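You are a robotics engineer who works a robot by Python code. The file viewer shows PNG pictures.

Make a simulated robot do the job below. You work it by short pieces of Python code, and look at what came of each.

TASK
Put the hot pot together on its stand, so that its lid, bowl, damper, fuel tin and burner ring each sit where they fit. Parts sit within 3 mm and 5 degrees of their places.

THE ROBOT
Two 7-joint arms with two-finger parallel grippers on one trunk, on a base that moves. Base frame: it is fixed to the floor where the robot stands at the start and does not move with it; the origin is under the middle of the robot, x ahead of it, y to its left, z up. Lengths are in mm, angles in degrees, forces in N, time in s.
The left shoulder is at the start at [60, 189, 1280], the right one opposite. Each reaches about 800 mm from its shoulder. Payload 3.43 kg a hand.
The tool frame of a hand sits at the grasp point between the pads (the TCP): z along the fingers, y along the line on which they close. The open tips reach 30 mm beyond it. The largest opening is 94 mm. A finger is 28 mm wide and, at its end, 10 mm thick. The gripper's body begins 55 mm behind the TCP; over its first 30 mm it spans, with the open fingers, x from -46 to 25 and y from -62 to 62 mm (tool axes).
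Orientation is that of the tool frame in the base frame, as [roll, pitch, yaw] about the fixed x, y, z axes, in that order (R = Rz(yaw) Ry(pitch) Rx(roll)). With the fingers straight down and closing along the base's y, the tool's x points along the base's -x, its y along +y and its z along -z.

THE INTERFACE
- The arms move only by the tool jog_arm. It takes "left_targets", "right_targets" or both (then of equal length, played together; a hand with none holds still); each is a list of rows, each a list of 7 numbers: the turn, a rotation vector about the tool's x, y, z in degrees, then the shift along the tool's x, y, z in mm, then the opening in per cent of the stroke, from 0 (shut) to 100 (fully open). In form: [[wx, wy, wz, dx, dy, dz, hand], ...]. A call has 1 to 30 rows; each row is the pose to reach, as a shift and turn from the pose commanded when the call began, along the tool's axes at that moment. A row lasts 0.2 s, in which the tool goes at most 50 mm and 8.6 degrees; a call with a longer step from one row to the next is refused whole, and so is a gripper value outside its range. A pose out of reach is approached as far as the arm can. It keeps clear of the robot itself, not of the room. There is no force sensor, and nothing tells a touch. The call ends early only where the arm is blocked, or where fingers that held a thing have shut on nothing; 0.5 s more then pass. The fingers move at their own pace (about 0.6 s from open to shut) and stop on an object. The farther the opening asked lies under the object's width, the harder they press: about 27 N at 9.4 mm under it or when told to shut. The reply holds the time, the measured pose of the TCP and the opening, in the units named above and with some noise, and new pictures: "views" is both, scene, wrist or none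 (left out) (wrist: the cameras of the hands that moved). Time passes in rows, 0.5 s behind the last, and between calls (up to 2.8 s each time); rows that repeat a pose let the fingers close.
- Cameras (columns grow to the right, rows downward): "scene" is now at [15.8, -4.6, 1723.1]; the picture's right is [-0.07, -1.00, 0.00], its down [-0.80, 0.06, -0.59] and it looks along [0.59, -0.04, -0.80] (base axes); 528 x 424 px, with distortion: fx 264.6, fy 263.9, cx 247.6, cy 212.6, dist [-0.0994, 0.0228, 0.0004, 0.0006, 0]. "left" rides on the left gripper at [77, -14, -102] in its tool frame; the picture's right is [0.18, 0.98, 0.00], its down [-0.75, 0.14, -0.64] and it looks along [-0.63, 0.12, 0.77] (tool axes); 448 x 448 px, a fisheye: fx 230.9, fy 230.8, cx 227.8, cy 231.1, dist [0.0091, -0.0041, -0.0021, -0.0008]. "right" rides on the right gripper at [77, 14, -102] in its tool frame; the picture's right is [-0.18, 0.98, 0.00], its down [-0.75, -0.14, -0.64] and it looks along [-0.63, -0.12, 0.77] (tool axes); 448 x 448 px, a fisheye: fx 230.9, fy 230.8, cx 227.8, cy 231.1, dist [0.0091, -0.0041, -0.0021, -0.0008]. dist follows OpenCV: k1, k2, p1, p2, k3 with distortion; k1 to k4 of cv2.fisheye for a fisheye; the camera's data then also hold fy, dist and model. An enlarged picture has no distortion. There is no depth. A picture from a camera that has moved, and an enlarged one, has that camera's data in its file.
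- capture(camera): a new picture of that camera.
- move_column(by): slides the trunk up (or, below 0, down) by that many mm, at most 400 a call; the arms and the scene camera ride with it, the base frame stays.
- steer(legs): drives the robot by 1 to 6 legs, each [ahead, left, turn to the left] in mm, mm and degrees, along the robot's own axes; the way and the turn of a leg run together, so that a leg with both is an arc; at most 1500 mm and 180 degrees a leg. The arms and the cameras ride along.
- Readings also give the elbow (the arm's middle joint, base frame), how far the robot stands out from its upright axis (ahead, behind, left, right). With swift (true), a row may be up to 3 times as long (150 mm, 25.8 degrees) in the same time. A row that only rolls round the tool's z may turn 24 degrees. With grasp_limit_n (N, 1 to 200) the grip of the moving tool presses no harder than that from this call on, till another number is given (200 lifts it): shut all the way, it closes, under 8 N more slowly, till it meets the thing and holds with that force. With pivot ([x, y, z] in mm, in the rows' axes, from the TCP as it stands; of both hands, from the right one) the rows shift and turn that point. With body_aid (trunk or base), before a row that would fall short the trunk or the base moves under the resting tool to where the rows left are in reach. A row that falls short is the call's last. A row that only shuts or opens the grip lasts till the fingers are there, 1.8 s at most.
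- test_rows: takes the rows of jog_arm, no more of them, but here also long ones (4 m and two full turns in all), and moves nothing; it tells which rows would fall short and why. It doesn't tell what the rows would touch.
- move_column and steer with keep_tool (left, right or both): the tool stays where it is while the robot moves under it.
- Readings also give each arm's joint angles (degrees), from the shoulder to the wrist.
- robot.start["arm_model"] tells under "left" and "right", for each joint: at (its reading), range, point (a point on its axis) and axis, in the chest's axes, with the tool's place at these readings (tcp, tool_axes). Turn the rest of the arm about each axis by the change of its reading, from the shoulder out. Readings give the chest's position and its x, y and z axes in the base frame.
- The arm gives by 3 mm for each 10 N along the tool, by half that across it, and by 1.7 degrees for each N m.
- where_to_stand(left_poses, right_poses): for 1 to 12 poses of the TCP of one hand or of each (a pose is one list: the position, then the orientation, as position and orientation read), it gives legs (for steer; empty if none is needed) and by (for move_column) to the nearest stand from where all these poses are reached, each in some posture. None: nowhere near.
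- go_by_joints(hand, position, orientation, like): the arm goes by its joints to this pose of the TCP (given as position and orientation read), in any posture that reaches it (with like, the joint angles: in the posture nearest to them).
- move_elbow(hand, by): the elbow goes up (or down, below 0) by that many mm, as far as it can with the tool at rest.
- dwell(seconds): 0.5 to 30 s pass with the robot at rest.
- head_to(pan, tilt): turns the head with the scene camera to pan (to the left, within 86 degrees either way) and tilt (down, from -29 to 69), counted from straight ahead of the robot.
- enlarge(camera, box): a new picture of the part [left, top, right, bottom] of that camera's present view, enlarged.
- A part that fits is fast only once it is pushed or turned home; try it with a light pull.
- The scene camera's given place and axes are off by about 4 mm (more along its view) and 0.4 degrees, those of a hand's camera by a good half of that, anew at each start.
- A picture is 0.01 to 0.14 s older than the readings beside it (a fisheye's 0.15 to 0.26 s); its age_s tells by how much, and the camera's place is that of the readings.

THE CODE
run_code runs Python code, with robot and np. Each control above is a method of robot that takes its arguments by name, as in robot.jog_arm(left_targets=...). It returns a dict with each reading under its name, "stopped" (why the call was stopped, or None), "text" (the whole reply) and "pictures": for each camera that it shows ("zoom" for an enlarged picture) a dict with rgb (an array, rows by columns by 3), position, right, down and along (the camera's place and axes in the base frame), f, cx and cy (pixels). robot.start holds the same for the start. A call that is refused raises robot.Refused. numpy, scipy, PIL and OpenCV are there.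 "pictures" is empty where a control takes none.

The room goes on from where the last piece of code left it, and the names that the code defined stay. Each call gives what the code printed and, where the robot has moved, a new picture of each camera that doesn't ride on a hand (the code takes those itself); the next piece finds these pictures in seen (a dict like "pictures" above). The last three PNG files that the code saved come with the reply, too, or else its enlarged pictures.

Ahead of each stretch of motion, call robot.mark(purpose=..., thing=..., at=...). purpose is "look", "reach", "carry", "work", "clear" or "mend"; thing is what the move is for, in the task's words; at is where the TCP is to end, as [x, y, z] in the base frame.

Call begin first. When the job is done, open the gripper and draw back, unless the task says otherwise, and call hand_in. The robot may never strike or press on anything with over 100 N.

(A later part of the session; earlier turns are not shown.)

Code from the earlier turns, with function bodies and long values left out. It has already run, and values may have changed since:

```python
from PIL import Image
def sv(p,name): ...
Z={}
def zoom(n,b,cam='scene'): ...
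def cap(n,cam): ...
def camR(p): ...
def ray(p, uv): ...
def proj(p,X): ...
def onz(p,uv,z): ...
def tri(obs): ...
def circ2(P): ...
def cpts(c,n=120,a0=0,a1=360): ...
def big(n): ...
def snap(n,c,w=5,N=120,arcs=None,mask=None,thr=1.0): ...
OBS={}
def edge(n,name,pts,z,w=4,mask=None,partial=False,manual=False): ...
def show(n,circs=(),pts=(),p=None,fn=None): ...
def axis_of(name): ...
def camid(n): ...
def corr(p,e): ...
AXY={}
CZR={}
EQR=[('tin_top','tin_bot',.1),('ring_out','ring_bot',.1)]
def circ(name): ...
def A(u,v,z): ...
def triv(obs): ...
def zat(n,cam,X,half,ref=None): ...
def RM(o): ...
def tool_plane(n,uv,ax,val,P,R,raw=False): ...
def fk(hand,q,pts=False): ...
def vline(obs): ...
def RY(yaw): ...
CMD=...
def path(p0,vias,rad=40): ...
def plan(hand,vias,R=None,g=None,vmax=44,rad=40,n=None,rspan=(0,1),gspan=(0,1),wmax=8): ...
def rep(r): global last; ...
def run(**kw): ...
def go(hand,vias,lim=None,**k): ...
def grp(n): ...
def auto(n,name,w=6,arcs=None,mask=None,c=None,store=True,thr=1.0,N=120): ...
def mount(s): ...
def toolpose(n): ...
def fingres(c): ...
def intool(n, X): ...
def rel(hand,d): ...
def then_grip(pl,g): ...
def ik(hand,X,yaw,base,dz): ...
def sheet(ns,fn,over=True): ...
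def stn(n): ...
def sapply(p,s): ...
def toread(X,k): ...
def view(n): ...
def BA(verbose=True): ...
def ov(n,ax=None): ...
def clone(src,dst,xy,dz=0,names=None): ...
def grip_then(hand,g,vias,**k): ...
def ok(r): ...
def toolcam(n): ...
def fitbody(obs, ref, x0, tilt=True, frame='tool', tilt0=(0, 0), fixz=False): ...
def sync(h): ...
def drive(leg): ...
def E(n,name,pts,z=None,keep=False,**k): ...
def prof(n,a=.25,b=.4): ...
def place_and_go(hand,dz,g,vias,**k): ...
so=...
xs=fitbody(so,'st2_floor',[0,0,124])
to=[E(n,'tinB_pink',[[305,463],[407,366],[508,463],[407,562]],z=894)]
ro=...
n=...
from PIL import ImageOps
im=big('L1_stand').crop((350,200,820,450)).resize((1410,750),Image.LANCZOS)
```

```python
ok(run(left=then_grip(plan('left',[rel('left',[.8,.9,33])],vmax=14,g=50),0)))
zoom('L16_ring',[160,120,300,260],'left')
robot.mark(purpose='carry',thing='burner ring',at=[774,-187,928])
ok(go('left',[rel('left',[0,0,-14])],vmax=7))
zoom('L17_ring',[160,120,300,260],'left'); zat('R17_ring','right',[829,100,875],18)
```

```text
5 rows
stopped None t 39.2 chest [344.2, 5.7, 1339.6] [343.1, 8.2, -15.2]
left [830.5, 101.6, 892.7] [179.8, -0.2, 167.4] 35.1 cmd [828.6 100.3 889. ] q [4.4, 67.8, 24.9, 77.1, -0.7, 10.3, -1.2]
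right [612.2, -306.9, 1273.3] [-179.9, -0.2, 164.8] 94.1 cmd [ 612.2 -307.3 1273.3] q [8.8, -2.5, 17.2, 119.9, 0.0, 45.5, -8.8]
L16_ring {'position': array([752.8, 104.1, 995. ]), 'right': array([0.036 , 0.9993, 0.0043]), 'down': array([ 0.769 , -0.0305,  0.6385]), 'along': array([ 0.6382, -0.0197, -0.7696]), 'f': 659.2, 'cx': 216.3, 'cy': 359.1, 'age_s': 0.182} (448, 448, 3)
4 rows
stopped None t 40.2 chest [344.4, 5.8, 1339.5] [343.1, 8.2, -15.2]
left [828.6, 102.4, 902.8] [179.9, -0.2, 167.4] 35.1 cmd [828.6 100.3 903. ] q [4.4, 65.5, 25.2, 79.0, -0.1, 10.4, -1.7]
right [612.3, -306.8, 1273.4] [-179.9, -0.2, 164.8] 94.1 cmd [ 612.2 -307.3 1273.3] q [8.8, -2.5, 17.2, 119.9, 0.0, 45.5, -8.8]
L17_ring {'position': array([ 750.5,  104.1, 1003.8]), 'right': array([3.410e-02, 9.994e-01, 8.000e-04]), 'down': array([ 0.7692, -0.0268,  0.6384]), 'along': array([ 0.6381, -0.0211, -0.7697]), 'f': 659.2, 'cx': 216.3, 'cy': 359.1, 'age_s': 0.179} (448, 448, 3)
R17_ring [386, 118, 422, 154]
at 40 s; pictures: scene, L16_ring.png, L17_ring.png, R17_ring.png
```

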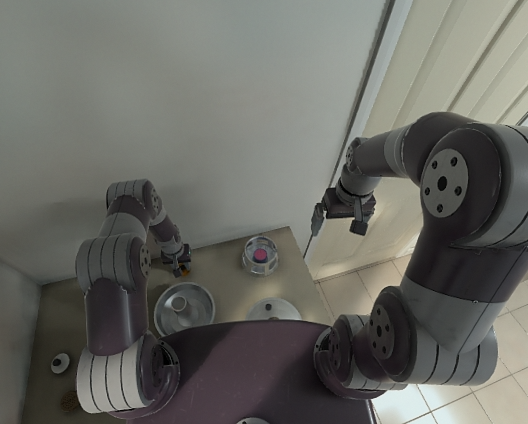

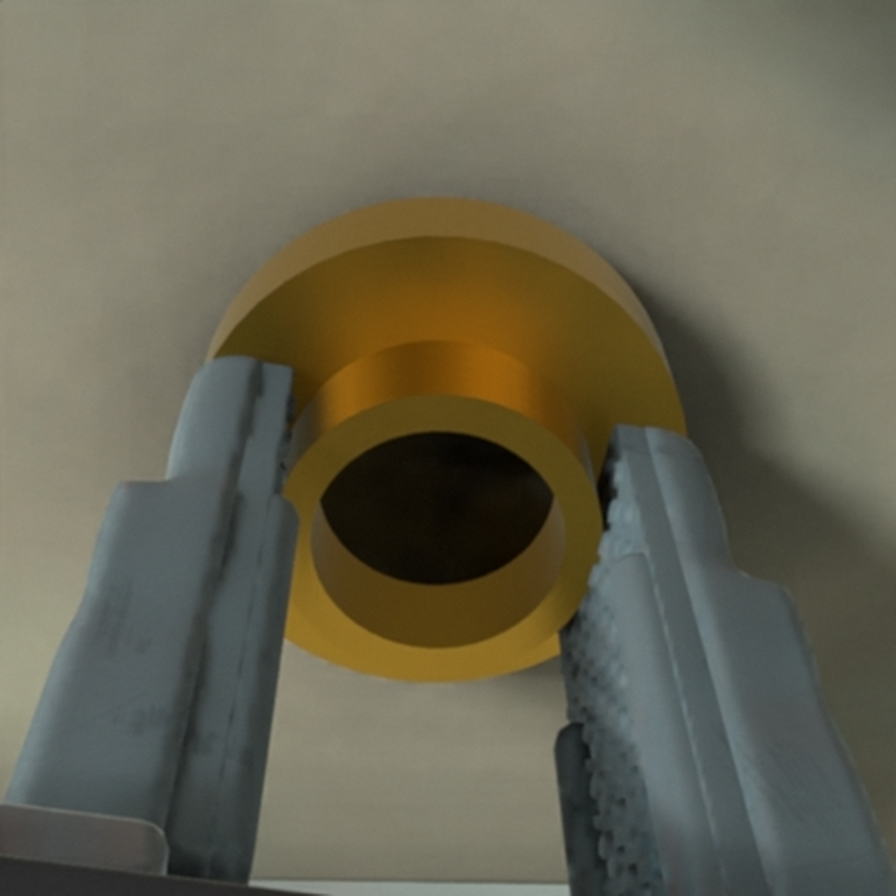

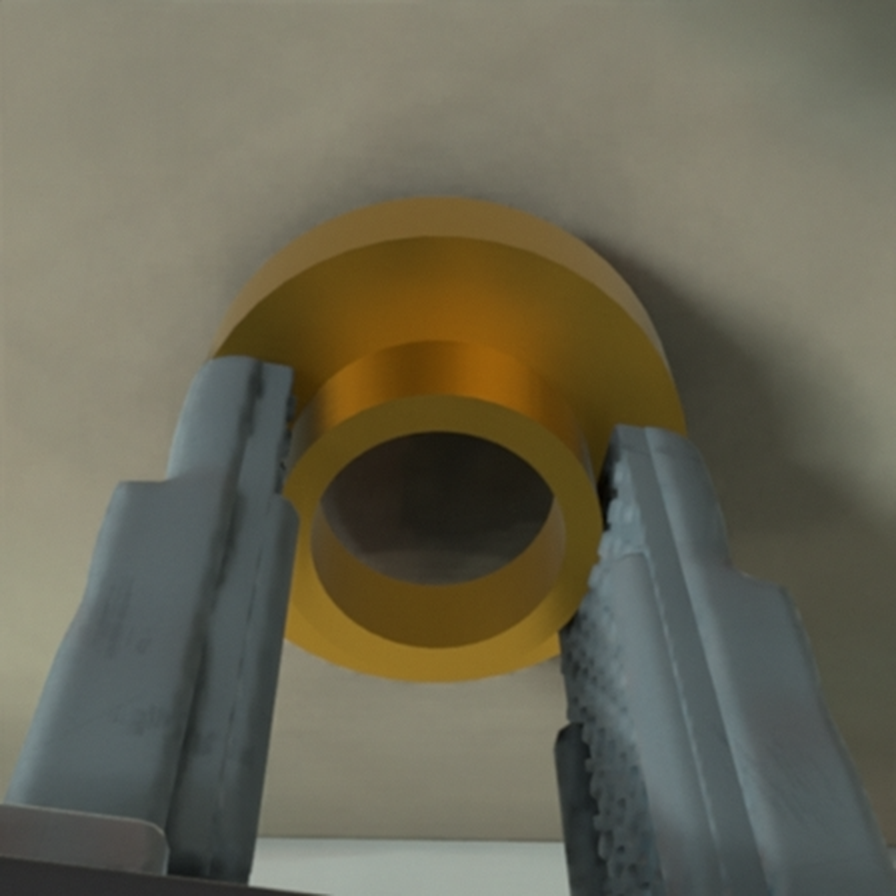

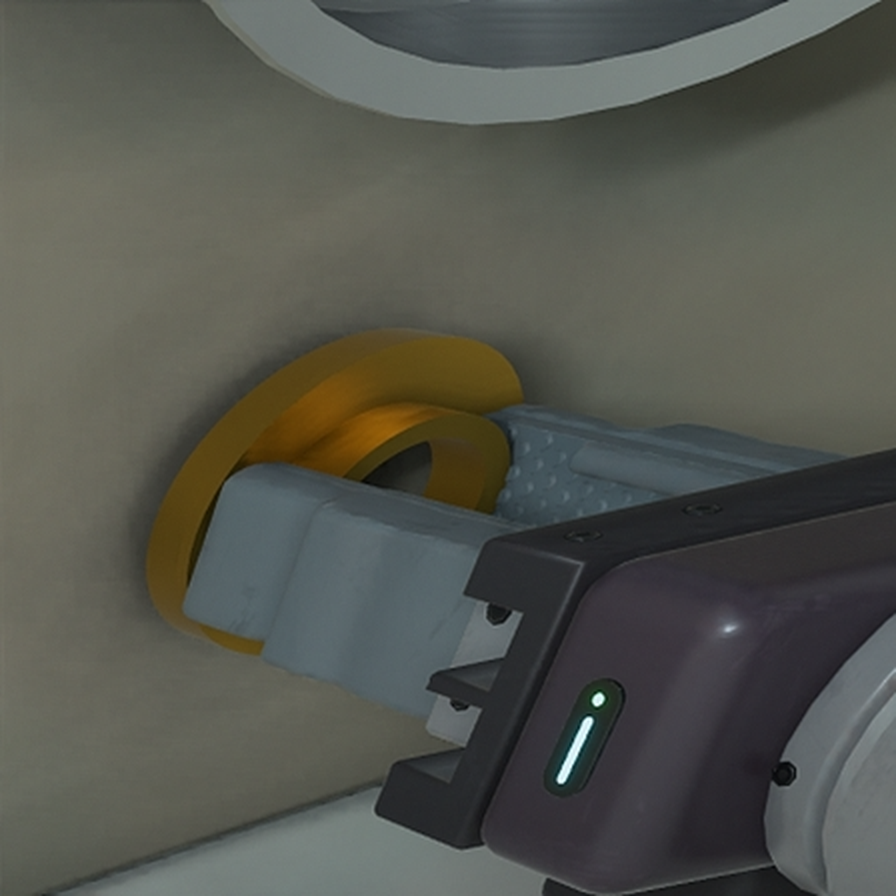

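```python
def ringfit(n):
    z=toolpose(n)[0][2]
    ro=[E(n,'ring_in',[[312,540],[440,431],[565,540],[440,647]],z=z-20),E(n,'ring_out',[[230,335],[330,257],[440,236],[600,290],[680,410],[440,682],[320,662],[540,662]],z=z-33,mask=lambda u,v:not((u<300 and v>345)or(u>555 and v>420))),E(n,'ring_bot',[[260,280],[340,217],[440,197],[550,222],[630,295]],partial=True,z=z-45)]
    return fitbody(ro,'ring_out',[0,0,33])
xr=ringfit('L17_ring')
c=CMD['left']['p']; T=np.array([774.2,-187.6,952])
ok(go('left',[[c[0],c[1],1003],[T[0],T[1],1008],T],rad=[70,35],vmax=40)); assert last['left_grip_width']>30
zoom('L18_ring',[160,120,300,260],'left'); xr=ringfit('L18_ring')
zoom('L18_stand',[120,70,340,290],'left'); zat('R18_stand','right',[774,-187,895],34); zat('S18_stand','scene',[774,-187,895],21)
```

```text
L17_ring ring_in z 881.5177367140561 [827.5 102.   13.8] sd 0.04 110
L17_ring ring_out z 868.5177367140561 [827.5 102.   29. ] sd 0.04 60
L17_ring ring_bot z 856.5177367140561 [827.6 102.   29.1] sd 0.03 33
ring_out tool [ 0.93  0.07 32.26  0.05  0.04] rms 0.03
16 rows
stopped None t 43.7 chest [343.7, 5.7, 1339.6] [343.1, 8.2, -15.2]
left [774.5, -187.6, 951.7] [179.8, -0.2, 167.3] 35.1 cmd [ 774.2 -187.6  952. ] q [-32.9, 71.0, 14.6, 62.6, 0.2, 31.9, 35.3]
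right [612.5, -308.1, 1272.5] [-180.0, -0.2, 164.8] 94.1 cmd [ 612.2 -307.3 1273.3] q [8.8, -2.5, 17.2, 119.9, 0.0, 45.5, -8.9]
L18_ring {'position': array([ 695.8, -184.4, 1053.6]), 'right': array([0.0356, 0.9994, 0.0022]), 'down': array([ 0.7687, -0.0288,  0.6389]), 'along': array([ 0.6386, -0.0212, -0.7693]), 'f': 659.2, 'cx': 216.3, 'cy': 359.1, 'age_s': 0.168} (448, 448, 3)
L18_ring ring_in z 931.3664793843496 [ 772.9 -186.4   13.8] sd 0.04 114
L18_ring ring_out z 918.3664793843496 [ 772.9 -186.5   29. ] sd 0.06 63
L18_ring ring_bot z 906.3664793843496 [ 773.1 -186.6   29.2] sd 0.04 33
ring_out tool [8.800e-01 6.000e-02 3.234e+01 3.000e-02 2.000e-01] rms 0.04
L18_stand {'position': array([ 695.8, -184.4, 1053.6]), 'right': array([0.0356, 0.9994, 0.0022]), 'down': array([ 0.7687, -0.0288,  0.6389]), 'along': array([ 0.6386, -0.0212, -0.7693]), 'f': 354.5, 'cx': 218.4, 'cy': 338.3, 'age_s': 0.168} (448, 448, 3)
R18_stand [273, 119, 341, 187]
S18_stand [230, 234, 283, 276]
at 44 s; pictures: scene, L18_stand.png, R18_stand.png, S18_stand.png
```

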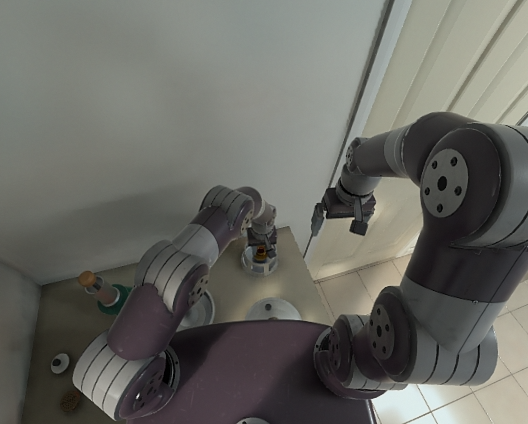

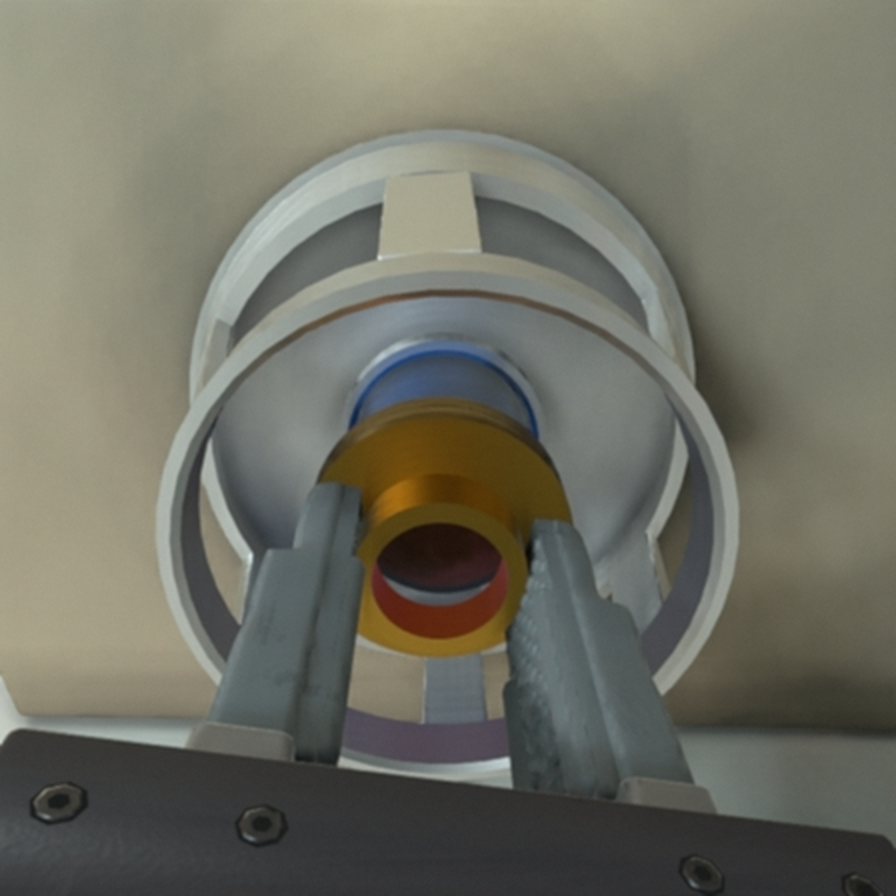

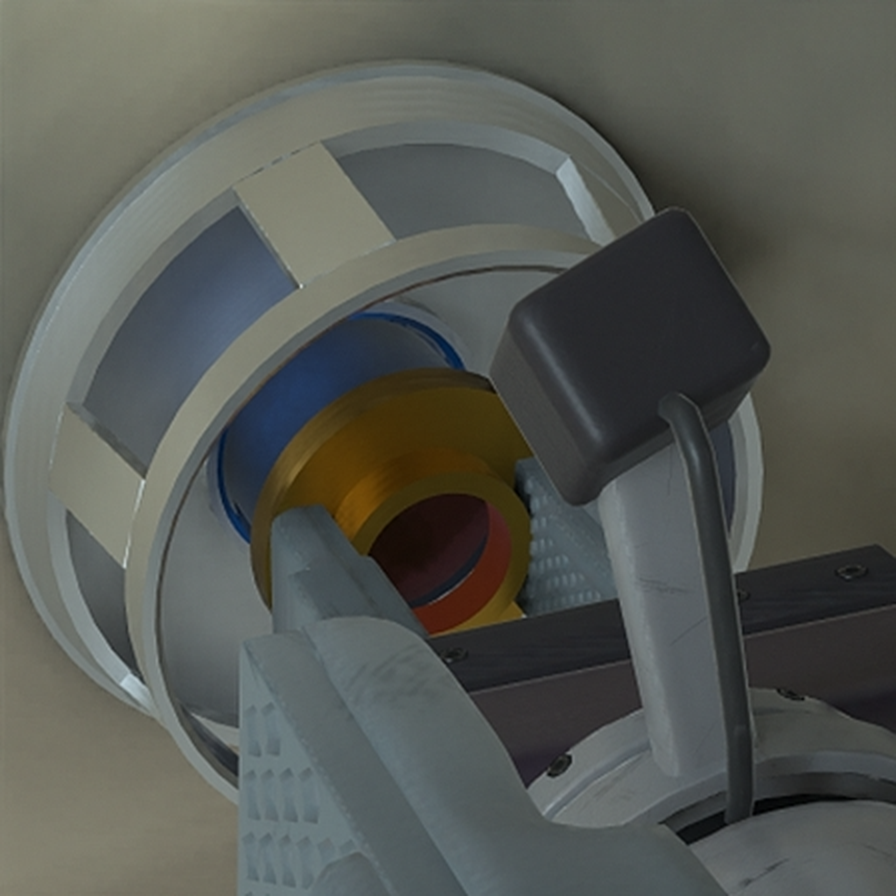

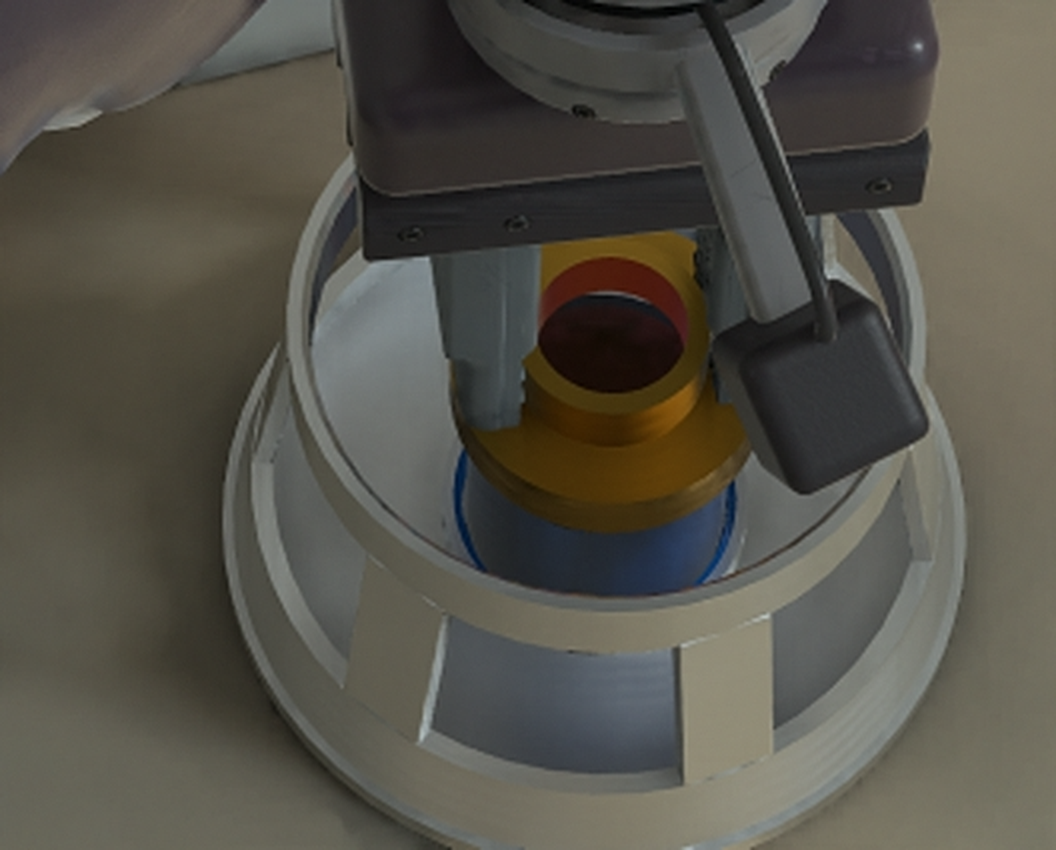

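```python
n='L18_stand'
so=[E(n,'st2_top_out',[[156,530],[220,370],[440,270],[660,360],[740,530],[690,680],[200,660],[430,780]],keep=True,mask=lambda u,v:v<670 or(350<u<500)),
E(n,'st2_base',[[190,380],[225,255],[320,160],[445,129],[570,163],[665,265],[695,370]],partial=True,keep=True)]
xs=fitbody(so,'st2_top_out',[0,0,20])
def along(x,h): return x[:3]+h*np.array([np.tan(np.radians(x[3])),np.tan(np.radians(x[4])),-1])
tin=along(xs,CZR['tin3_pink'][0]-.3-CZR['st2_top_out'][0])+np.r_[AXY['tin3']-AXY['st2'],0]@CMD['left']['R']; print('tin top in tool',tin.round(2),'ring bottom',along(xr,-11.9).round(2))
d=tin-along(xr,-11.9); print(d)
```

```text
L18_stand st2_top_out z 932.5122269592188 [ 773.7 -185.1   56.8] sd 0.07 72
L18_stand st2_base z 852.3218986174378 [ 774.2 -185.4   71.2] sd 0.05 45
st2_top_out tool [-0.47  1.9  19.61  0.13  0.07] rms 0.06
tin top in tool [-1.    1.54 57.47] ring bottom [8.700e-01 2.000e-02 4.424e+01]
[-1.87016673  1.52467387 13.23072055]
at 44 s; pictures: none, as the robot has not moved
```

```python
ok(go('left',[rel('left',[-1.8,1.5,4]),rel('left',[-1.8,1.5,20])],vmax=6,rad=3))
zoom('L19_ring',[160,120,300,260],'left'); xr=ringfit('L19_ring')
zoom('L19_stand',[120,70,340,290],'left'); zat('R19_stand','right',[774,-187,895],34); zat('S19_stand','scene',[774,-187,895],21)
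def tool_circle(x,ref,name,n=120):
    a=np.array([np.tan(np.radians(x[3])),np.tan(np.radians(x[4])),-1]); a/=np.linalg.norm(a); C=x[:3]+a*(CZR[name][0]-CZR[ref][0]); u=np.cross([0,1,0],a)*-1; u/=np.linalg.norm(u); v=np.cross(u,a)
    return lambda ang: C+CZR[name][1]*(np.cos(np.radians(ang))[:,None]*u+np.sin(np.radians(ang))[:,None]*v)
def track(n,x,ref,spec,w=10):
    q=toolcam(n); P,R=toolpose(n); o=[]
    for name,a0,a1 in spec:
        X=tool_circle(np.array(x,float),ref,name)(np.linspace(a0,a1,9)); o.append(E(n,name,proj(q,X),z=round(float((P+R@X.mean(0))[2])),partial=a1-a0<350,w=w))
    return fitbody(o,ref,x[:3]),o
xs,_=track('L19_stand',xs+[1.8,-1.5,-20,0,0],'st2_top_out',[('st2_top_out',-90,90),('st2_base',-65,65)],w=12)
tin=along(xs,CZR['tin3_pink'][0]-.3-CZR['st2_top_out'][0])+np.r_[AXY['tin3']-AXY['st2'],0]@CMD['left']['R']; print('tin top - ring bottom',tin-along(xr,-11.9))
```

```text
6 rows
stopped None t 45.0 chest [343.8, 5.7, 1339.7] [343.1, 8.2, -15.2]
left [776.3, -185.2, 934.1] [179.8, -0.2, 167.4] 35.1 cmd [ 776.3 -186.5  932. ] q [-32.7, 74.4, 14.2, 59.9, 0.2, 31.6, 35.0]
right [612.5, -308.1, 1272.6] [-180.0, -0.2, 164.8] 94.1 cmd [ 612.2 -307.3 1273.3] q [8.8, -2.5, 17.2, 119.9, 0.0, 45.5, -8.9]
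L19_ring {'position': array([ 698.6, -183.6, 1034.6]), 'right': array([3.530e-02, 9.994e-01, 1.000e-04]), 'down': array([ 0.7688, -0.0272,  0.6389]), 'along': array([ 0.6384, -0.0225, -0.7693]), 'f': 659.2, 'cx': 216.3, 'cy': 359.1, 'age_s': 0.198} (448, 448, 3)
L19_ring ring_in z 912.3665003527855 [ 775.7 -185.8   13.8] sd 0.04 115
L19_ring ring_out z 899.3665003527855 [ 775.7 -185.9   29. ] sd 0.04 59
L19_ring ring_bot z 887.3665003527855 [ 775.9 -186.    29.2] sd 0.05 34
ring_out tool [ 0.86  0.05 32.36  0.12  0.19] rms 0.03
L19_stand {'position': array([ 698.6, -183.6, 1034.6]), 'right': array([3.530e-02, 9.994e-01, 1.000e-04]), 'down': array([ 0.7688, -0.0272,  0.6389]), 'along': array([ 0.6384, -0.0225, -0.7693]), 'f': 354.5, 'cx': 218.4, 'cy': 338.3, 'age_s': 0.198} (448, 448, 3)
R19_stand [273, 119, 341, 187]
S19_stand [231, 234, 283, 276]
L19_stand st2_top_out z 933 [ 773.2 -186.6   55.7] sd 0.08 55
L19_stand st2_base z 853 [ 774.4 -187.2   70.4] sd 0.03 36
st2_top_out tool [ 0.77 -0.76  1.81  0.18  0.09] rms 0.06
tin top - ring bottom [-0.61491647 -1.13553225 -4.59492693]
at 45 s; pictures: scene, L19_stand.png, R19_stand.png, S19_stand.png
```

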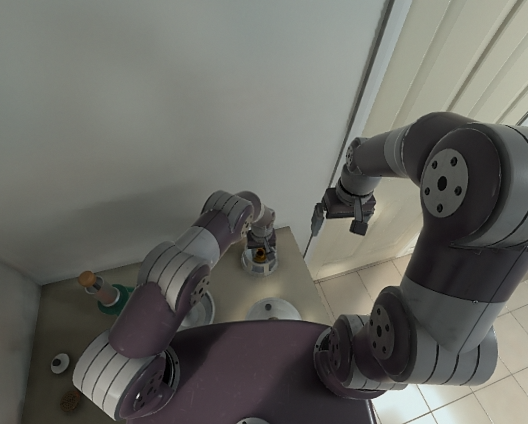

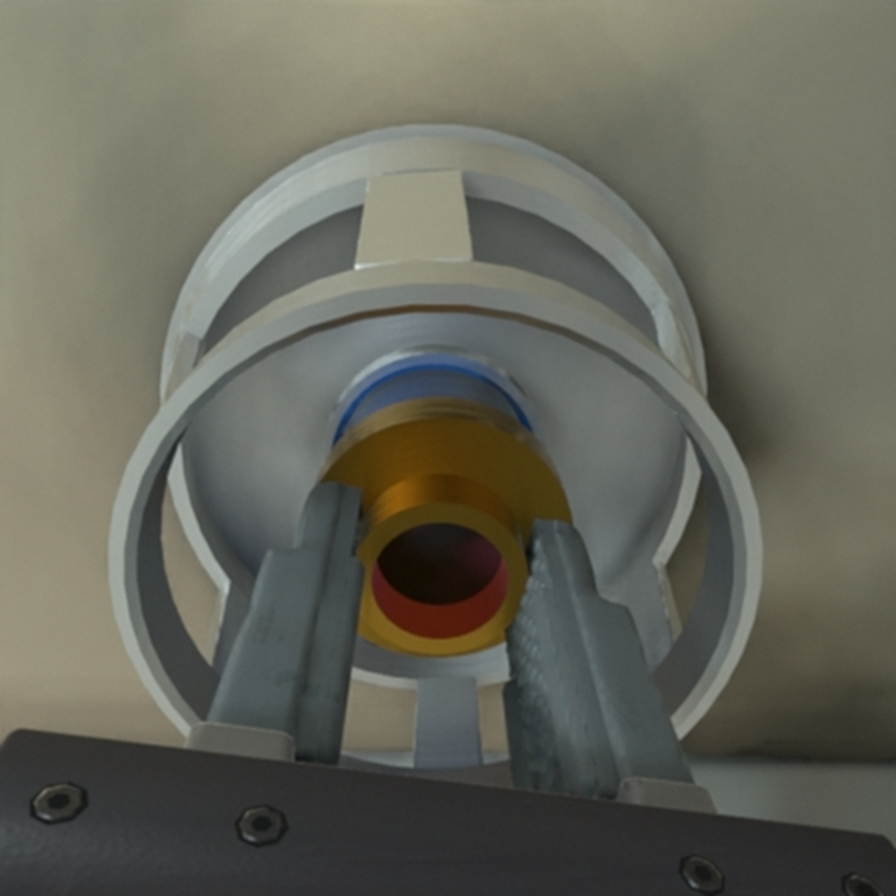

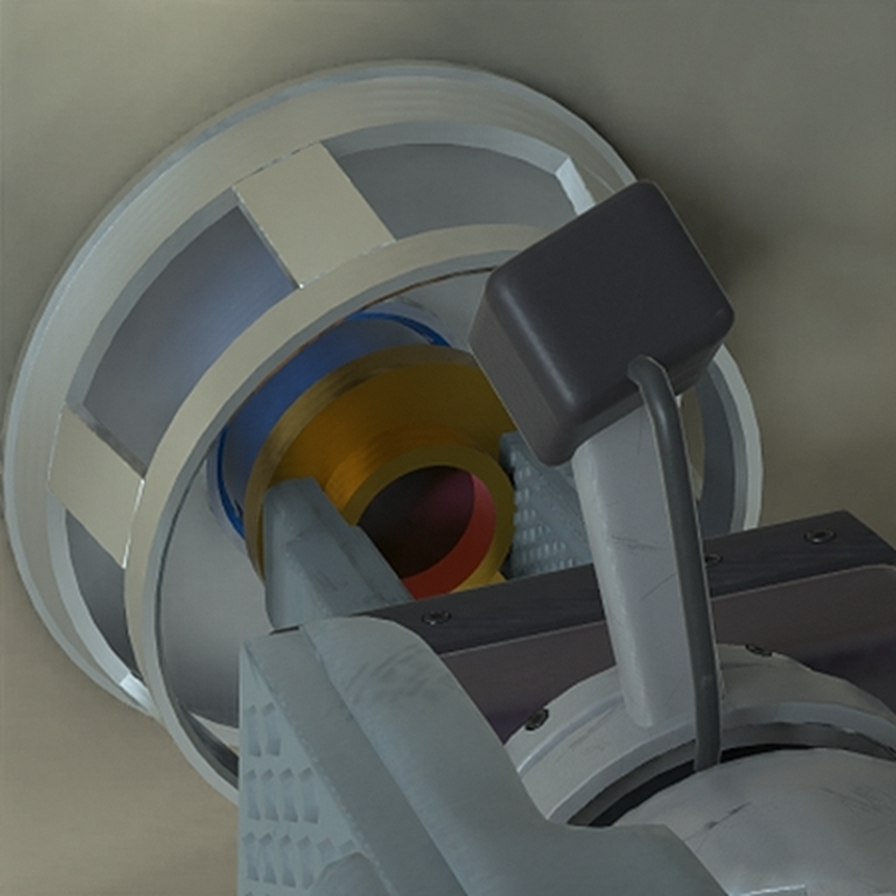

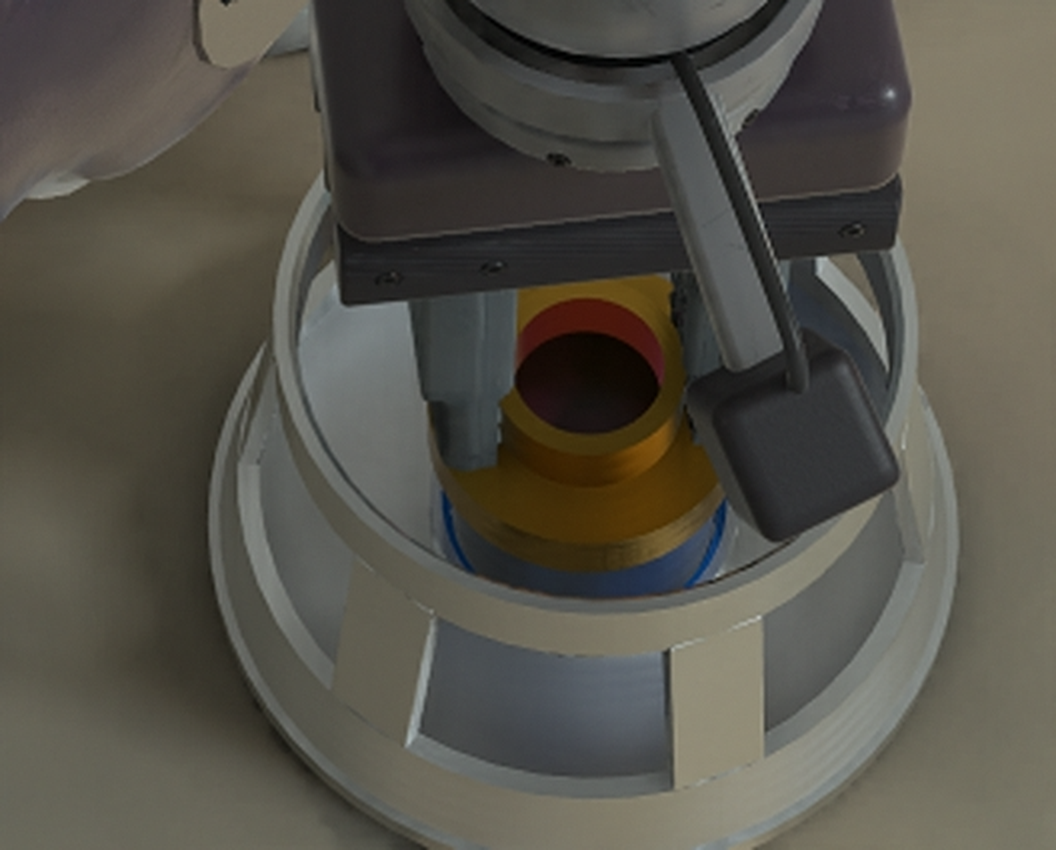

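```python
robot.mark(purpose='work',thing='burner ring',at=[776,-187,928])
ok(go('left',[rel('left',[0,-.7,4.5])],n=3))
zoom('L20_ring',[160,120,300,260],'left'); xr=ringfit('L20_ring')
zoom('L20_stand',[120,70,340,290],'left')
xs,_=track('L20_stand',xs+[0,.5,-3,0,0],'st2_top_out',[('st2_top_out',-90,90),('st2_base',-65,65)],w=10)
tin=along(xs,CZR['tin3_pink'][0]-.3-CZR['st2_top_out'][0])+np.r_[AXY['tin3']-AXY['st2'],0]@CMD['left']['R']; print('tin top - ring bottom',tin-along(xr,-11.9))
```

```text
3 rows
stopped None t 45.7 chest [343.3, 6.4, 1339.8] [343.1, 8.2, -15.2]
left [773.9, -185.8, 930.4] [179.8, -0.2, 167.3] 35.1 cmd [ 776.1 -187.2  927.5] q [-32.8, 75.3, 13.9, 59.1, -0.1, 31.8, 35.3]
right [611.6, -305.5, 1272.9] [-179.9, -0.2, 164.8] 94.1 cmd [ 612.2 -307.3 1273.3] q [8.8, -2.5, 17.2, 119.9, 0.0, 45.5, -8.9]
L20_ring {'position': array([ 699.2, -183.4, 1031.6]), 'right': array([0.0361, 0.9993, 0.0032]), 'down': array([ 0.7678, -0.0298,  0.6401]), 'along': array([ 0.6397, -0.0206, -0.7683]), 'f': 659.2, 'cx': 216.3, 'cy': 359.1, 'age_s': 0.195} (448, 448, 3)
L20_ring ring_in z 909.4886253817949 [ 776.5 -185.3   13.8] sd 0.03 113
L20_ring ring_out z 896.4886253817949 [ 776.5 -185.4   29. ] sd 0.03 55
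L20_ring ring_bot z 884.4886253817949 [ 776.8 -185.5   29.2] sd 0.05 32
ring_out tool [ 0.87  0.04 32.35  0.15  0.24] rms 0.04
L20_stand {'position': array([ 699.2, -183.4, 1031.6]), 'right': array([0.0361, 0.9993, 0.0032]), 'down': array([ 0.7678, -0.0298,  0.6401]), 'along': array([ 0.6397, -0.0206, -0.7683]), 'f': 354.5, 'cx': 218.4, 'cy': 338.3, 'age_s': 0.195} (448, 448, 3)
L20_stand st2_top_out z 931 [ 776.2 -186.3   57.5] sd 0.05 54
L20_stand st2_base z 850 [ 777.  -186.7   72.1] sd 0.04 42
st2_top_out tool [ 0.94 -0.98 -2.34  0.17  0.06] rms 0.05
tin top - ring bottom [-0.45682106 -1.31873668 -8.73126157]
at 46 s; pictures: scene, L20_ring.png, L20_stand.png
```

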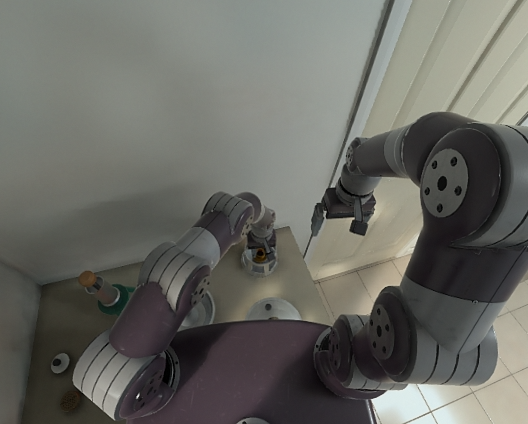

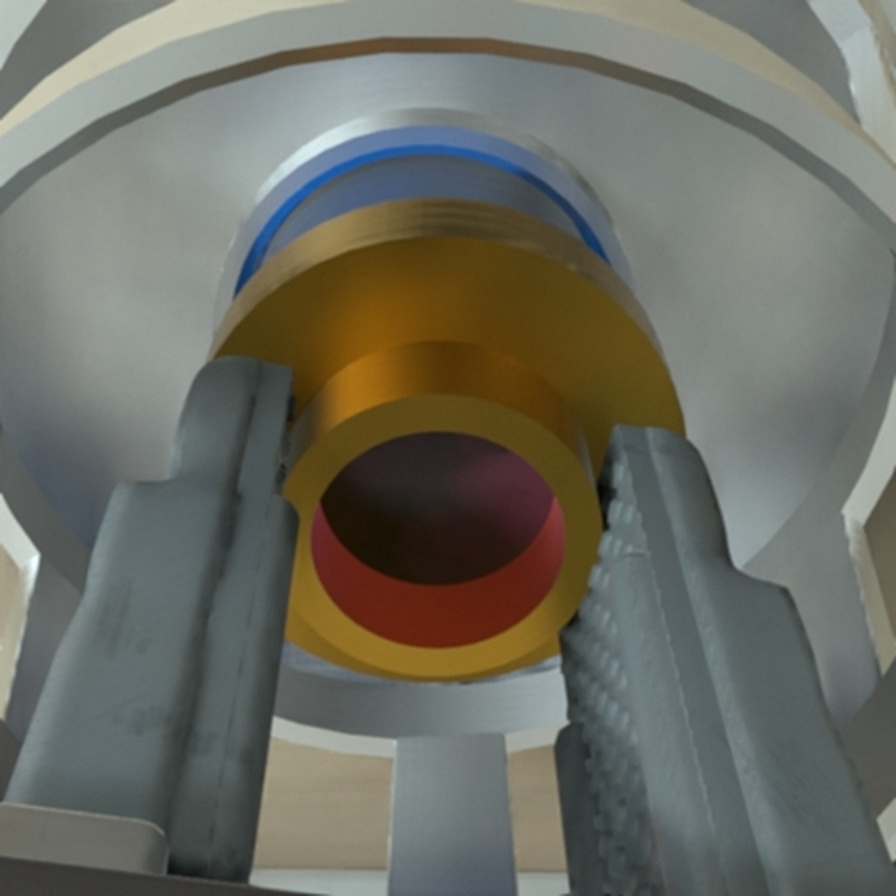

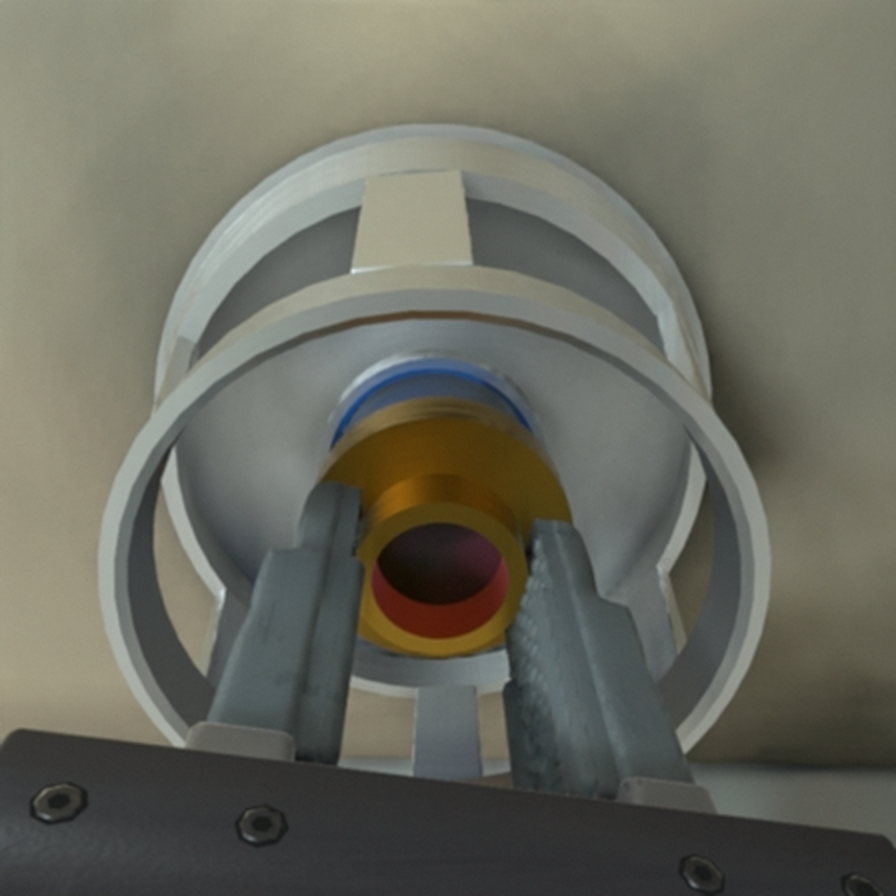

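```python
ok(go('left',[rel('left',[0,-.3,2])],n=1))
zoom('L21_stand',[120,70,340,290],'left')
xs,_=track('L21_stand',xs,'st2_top_out',[('st2_top_out',-90,90),('st2_base',-65,65)],w=8)
robot.mark(purpose='reach',thing='bowl',at=[656,124,975])
c=CMD['left']['p']; T=toread([*AXY['bowl'],1042],3)
rows,new=grip_then('left',50,[[c[0],c[1],1030],T+[12,-30,28],T],rad=[55,25])
k=len(rows)
for i,r_ in enumerate(rows):
    if -r_[5]>50 or i>k//2: r_[6]=min(76,50+5*(i-3))/94*100
new['g']=rows[-1][6]*.94
ok(run(left=(rows,new)))
zat('S22_stand','scene',[774,-187,895],21); zat('R22_stand','right',[774,-187,895],34)
p=robot.capture(camera='left')['pictures']['left']; Z['L22']=p; zoom('L22_bowl',[100,40,360,300],'left')
```

```text
1 rows
stopped None t 46.2 chest [343.0, 7.3, 1340.2] [343.1, 8.2, -15.2]
left [773.9, -186.1, 930.4] [179.8, -0.2, 167.3] 35.1 cmd [ 776.1 -187.5  925.5] q [-32.8, 75.7, 13.7, 58.6, 0.0, 32.2, 35.3]
right [611.0, -308.5, 1273.2] [-179.9, -0.2, 164.8] 94.1 cmd [ 612.2 -307.3 1273.3] q [8.8, -2.3, 17.2, 119.7, 0.0, 45.4, -8.8]
L21_stand {'position': array([ 699.3, -183.7, 1031.5]), 'right': array([0.036 , 0.9993, 0.0035]), 'down': array([ 0.7679, -0.0299,  0.6399]), 'along': array([ 0.6395, -0.0203, -0.7685]), 'f': 354.5, 'cx': 218.4, 'cy': 338.3, 'age_s': 0.194} (448, 448, 3)
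L21_stand st2_top_out z 932 [ 775.5 -185.9   57. ] sd 0.07 59
L21_stand st2_base z 851 [ 776.4 -186.4   71.6] sd 0.04 40
st2_top_out tool [ 1.13 -0.24 -2.58  0.17  0.24] rms 0.05
17 rows
stopped None t 50.1 chest [343.7, 6.6, 1340.6] [343.1, 8.2, -15.2]
left [656.0, 125.6, 1042.9] [-179.9, -0.1, 167.3] 75.5 cmd [ 655.5  123.4 1042. ] q [2.0, 28.0, 35.9, 127.9, 0.0, -11.8, 0.5]
right [612.9, -307.2, 1271.4] [-179.9, -0.2, 164.8] 94.1 cmd [ 612.2 -307.3 1273.3] q [8.8, -4.4, 20.9, 117.5, 0.0, 45.9, -8.8]
S22_stand [231, 234, 283, 276]
R22_stand [273, 118, 341, 186]
L22_bowl {'position': array([ 579. ,  126.8, 1145. ]), 'right': array([0.0352, 0.9994, 0.0012]), 'down': array([ 0.766 , -0.0277,  0.6422]), 'along': array([ 0.6418, -0.0217, -0.7666]), 'f': 256.1, 'cx': 218.5, 'cy': 345.2, 'age_s': 0.182} (448, 448, 3)
at 50 s; pictures: scene, S22_stand.png, R22_stand.png, L22_bowl.png
```

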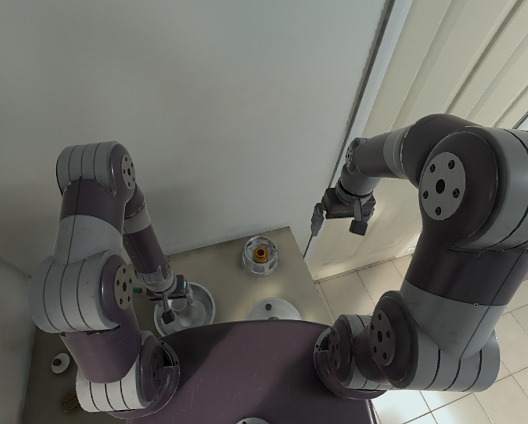

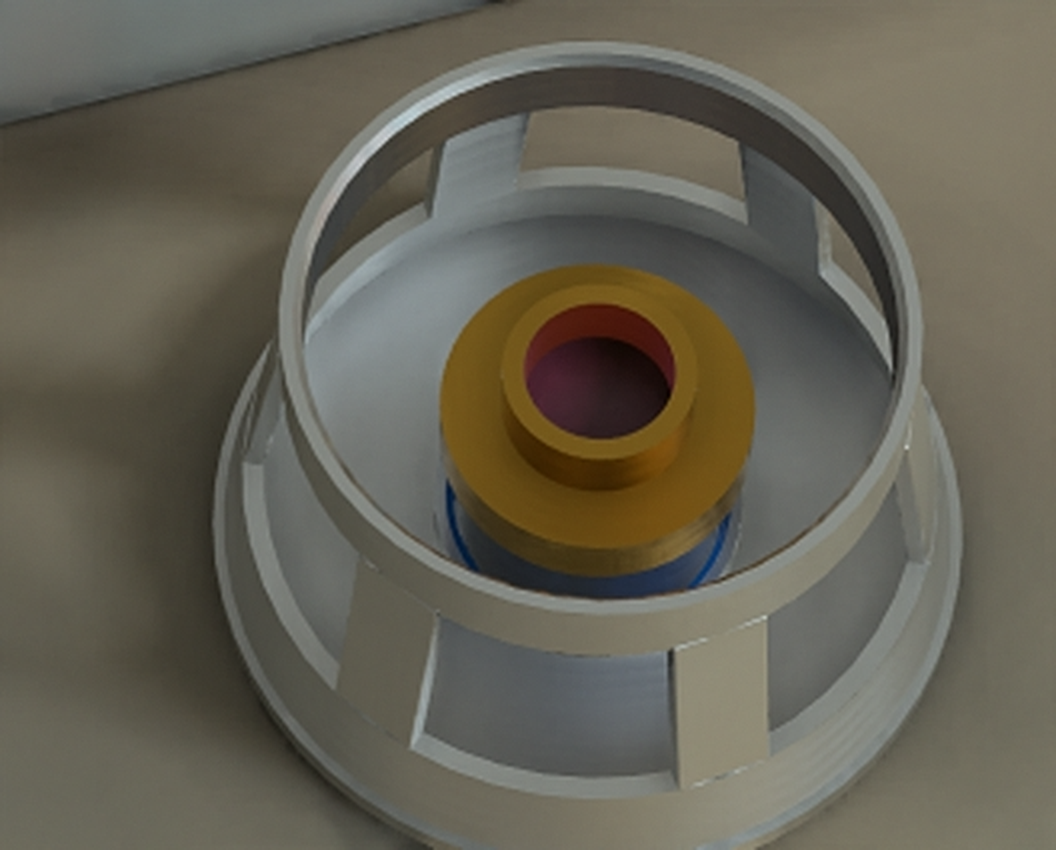

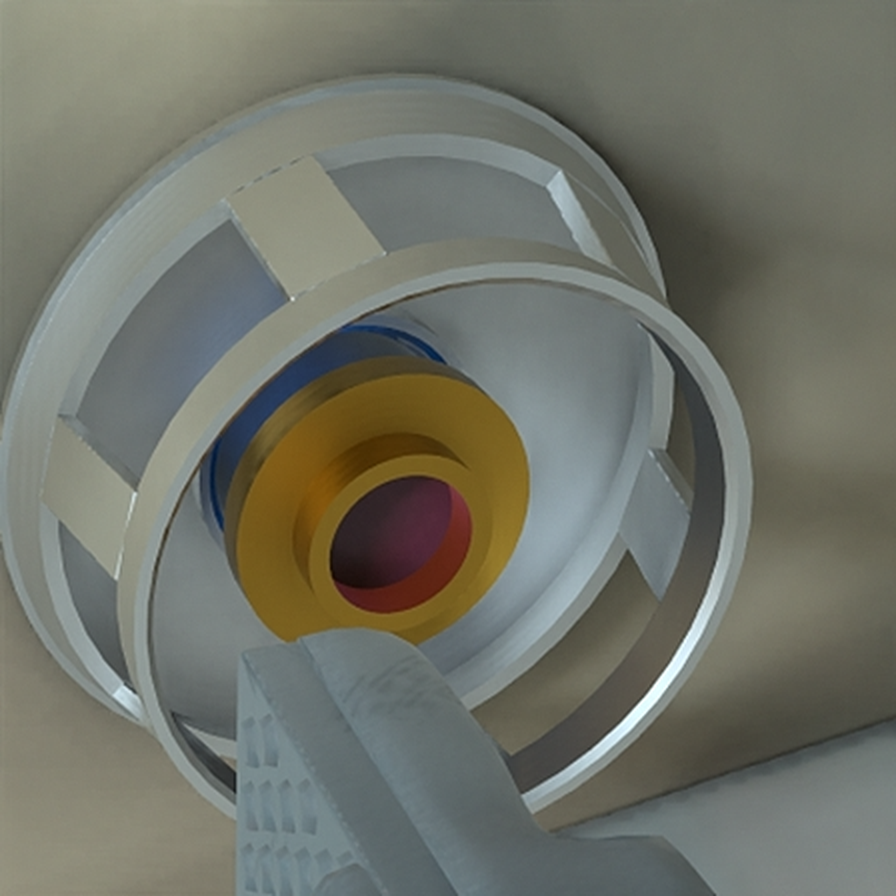

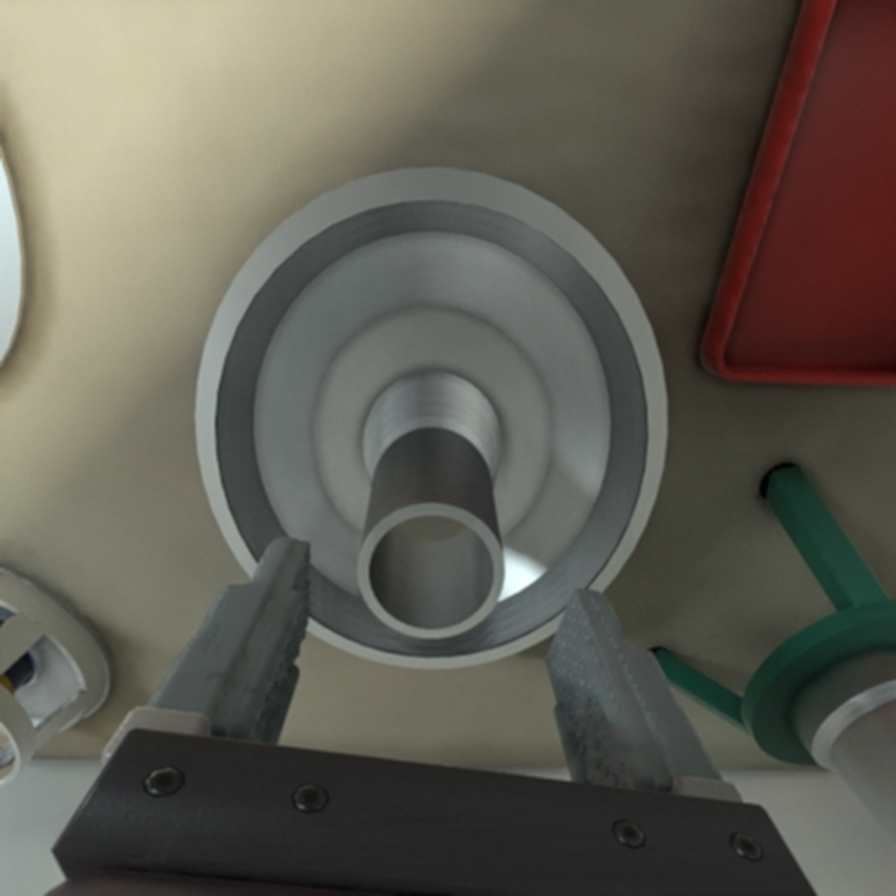

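```python
clone('ring','rg2',AXY['tin3'],dz=38.3)
E('S22_stand','rg2_in',[[525,370],[598,302],[675,372],[602,439]],keep=True);E('S22_stand','rg2_out',[[440,405],[595,263],[755,408],[600,548]],keep=True)
E('R22_stand','rg2_in',[[330,560],[420,476],[472,525],[385,613]],keep=True);E('R22_stand','rg2_out',[[238,560],[300,430],[420,373],[530,480],[450,615],[280,638]],keep=True,mask=lambda u,v:v<625)
for n,nm,a in[('S22_stand','st2_top_out',(-90,60)),('S22_stand','st2_base',(60,260)),('R22_stand','st2_top_out',(10,130)),('R22_stand','st2_base',(120,290))]: auto(n,nm,6,arcs=[a])
n='L22_bowl'
bo=[E(n,'chim_in',[[370,570],[431,516],[491,573],[430,628]],keep=True),E(n,'bowl_out',[[195,410],[430,166],[668,420],[430,668],[270,232],[620,565]],keep=True,mask=lambda u,v:v<560 or 320<u<540),E(n,'bowl_in',[[216,420],[430,200],[648,420],[430,658]],keep=True,mask=lambda u,v:v<540 or 320<u<540)]
BA(['st2','rg2','tin3','bowl'])
xb=fitbody(bo,'chim_in',[0,0,46])
fitbody([(n,k,OBS[(n,k)]) for n in('S22_stand','R22_stand') for k in('rg2_in','rg2_out')],'rg2_out',circ('rg2_out')[:3],frame='w')
```

```text
S22_stand rg2_in z 910.5940904494305 [ 775.8 -200.1   14. ] sd 0.06 112
S22_stand rg2_out z 897.5748016126518 [ 775.8 -200.2   29.5] sd 0.09 115
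R22_stand rg2_in z 910.5940904494305 [ 773.7 -191.7   14. ] sd 0.04 116
R22_stand rg2_out z 897.5748016126518 [ 773.7 -191.8   29.3] sd 0.05 83
S22_stand st2_top_out [ 771.3 -188.   932.5   57.9] sd 0.05 45
S22_stand st2_base [ 771.4 -188.1  852.3   71.9] sd 0.07 48
R22_stand st2_top_out [ 771.1 -188.8  932.5   58.2] sd 0.05 39
R22_stand st2_base [ 771.3 -188.8  852.3   72.1] sd 0.06 44
L22_bowl chim_in z 996.7891929004971 [655.5 122.2  19.8] sd 0.05 112
L22_bowl bowl_out z 914.840986291143 [655.5 121.8  99.7] sd 0.11 91
L22_bowl bowl_in z 914.9086329620715 [655.4 121.9  92. ] sd 0.12 94
  res ('ring', 'ring_bot') 0.43
  res ('L3_stand', 'stand_seat_o') 0.46
  res ('R3_stand', 'stand_seat_o') 0.68
  res ('stand', 'stand_seat_o') 0.62
cost 178.9 {1: [-3.89, 1.24, -0.08], 2: [-2.24, 0.69, 0.05], 3: [-3.66, 0.35, -0.39], 0: [0.0, 0.0, 0.0]}
S [-3.25  2.28  2.37 -0.15 -0.43  0.21] [0.94 0.87 1.19 0.06 0.07 0.09]
L [-1.11  0.36 -1.86 -0.08  0.29  0.12] [0.37 0.36 0.92 0.04 0.06 0.07]
R [0.79 0.67 0.3  0.14 0.3  0.01] [0.43 0.41 0.86 0.05 0.07 0.08]
{'R15': [-0.13, 0.03, 0.12, 0.0, -0.02, 0.0], 'S15': [-0.04, -0.07, -0.4, -0.0, -0.02, 0.01], 'L18': [-1.05, 0.26, -0.64, -0.01, -0.03, 0.01], 'L22': [0.05, -0.54, 0.61, -0.03, -0.08, -0.06], 'R22': [0.43, -0.14, 0.42, 0.03, 0.07, 0.03], 'S22': [-0.04, -0.06, -0.26, -0.0, -0.02, 0.01]}
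bowl [652.4 122.5] [0.9 0.6] bowl_floor z858.3 r61.9 | bowl_in z915.2 r92.3 | bowl_knee z880.4 r85.8 | bowl_out z915.2 r100.0 | chim_in z997.1 r19.9 | chim_knee z919.2 r26.0 | chim_out z997.1 r23.5
rg2 [ 769.8 -187.4] [1.7 0.9] rg2_in z910.6 r13.9 | rg2_out z897.5 r29.3
st2 [ 769.2 -186.5] [1.7 0.9] st2_band_i z915.6 r54.0 | st2_base z852.6 r72.0 | st2_seat_o z860.2 r29.4 | st2_top_out z932.7 r57.9
tin3 [ 769.6 -186.9] [1.7 0.9] tin3_pink z895.2 r22.6
chim_in tool [ 1.800e+00 -2.610e+00  4.521e+01 -1.000e-01 -2.000e-02] rms 0.08
rg2_out w [ 7.6983e+02 -1.8740e+02  8.9747e+02 -1.5000e-01 -1.0000e-01] rms 0.06
at 50 s; pictures: none, as the robot has not moved
```

```python
ok(run(left=then_grip(plan('left',[rel('left',[1.7,-2.2,15]),rel('left',[1.7,-2.2,65])],vmax=25,rad=10,g=70),0)))
zoom('L23_bowl',[70,20,390,340],'left')
robot.mark(purpose='carry',thing='bowl',at=[774,-187,1055])
ok(go('left',[rel('left',[0,0,-14])],vmax=7))
zoom('L24_bowl',[70,20,390,340],'left'); zat('R24_bowl','right',[655,123,930],50)
```

```text
6 rows
stopped None t 52.2 chest [344.0, 6.6, 1340.6] [343.1, 8.2, -15.2]
left [653.6, 122.7, 977.3] [179.9, 0.1, 167.2] 49.5 cmd [653.3 121.6 977. ] q [1.0, 40.7, 41.3, 117.4, 0.1, -19.4, 1.2]
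right [613.1, -307.2, 1271.3] [-179.9, -0.2, 164.8] 94.1 cmd [ 612.2 -307.3 1273.3] q [8.8, -4.4, 20.9, 117.5, 0.0, 46.0, -8.8]
L23_bowl {'position': array([ 575.4,  124.7, 1077.9]), 'right': array([3.700e-02, 9.993e-01, 6.000e-04]), 'down': array([ 0.7665, -0.0287,  0.6416]), 'along': array([ 0.6412, -0.0232, -0.7671]), 'f': 104.5, 'cx': 223.8, 'cy': 223.8, 'age_s': 0.175} (448, 448, 3)
4 rows
stopped None t 53.3 chest [344.2, 6.7, 1340.6] [343.1, 8.2, -15.2]
left [655.3, 123.8, 992.1] [179.9, 0.0, 167.3] 49.5 cmd [653.3 121.6 991. ] q [1.5, 37.7, 40.3, 119.8, 0.2, -17.9, 0.7]
right [613.3, -307.2, 1271.3] [-179.9, -0.2, 164.8] 94.1 cmd [ 612.2 -307.3 1273.3] q [8.8, -4.4, 20.9, 117.5, 0.0, 46.0, -8.8]
L24_bowl {'position': array([ 576.5,  126.5, 1093.4]), 'right': array([0.0382, 0.9993, 0.0017]), 'down': array([ 0.7653, -0.0304,  0.6429]), 'along': array([ 0.6425, -0.0233, -0.766 ]), 'f': 104.5, 'cx': 223.8, 'cy': 223.8, 'age_s': 0.172} (448, 448, 3)
R24_bowl [365, 24, 448, 124]
at 53 s; pictures: scene, L23_bowl.png, L24_bowl.png, R24_bowl.png
```

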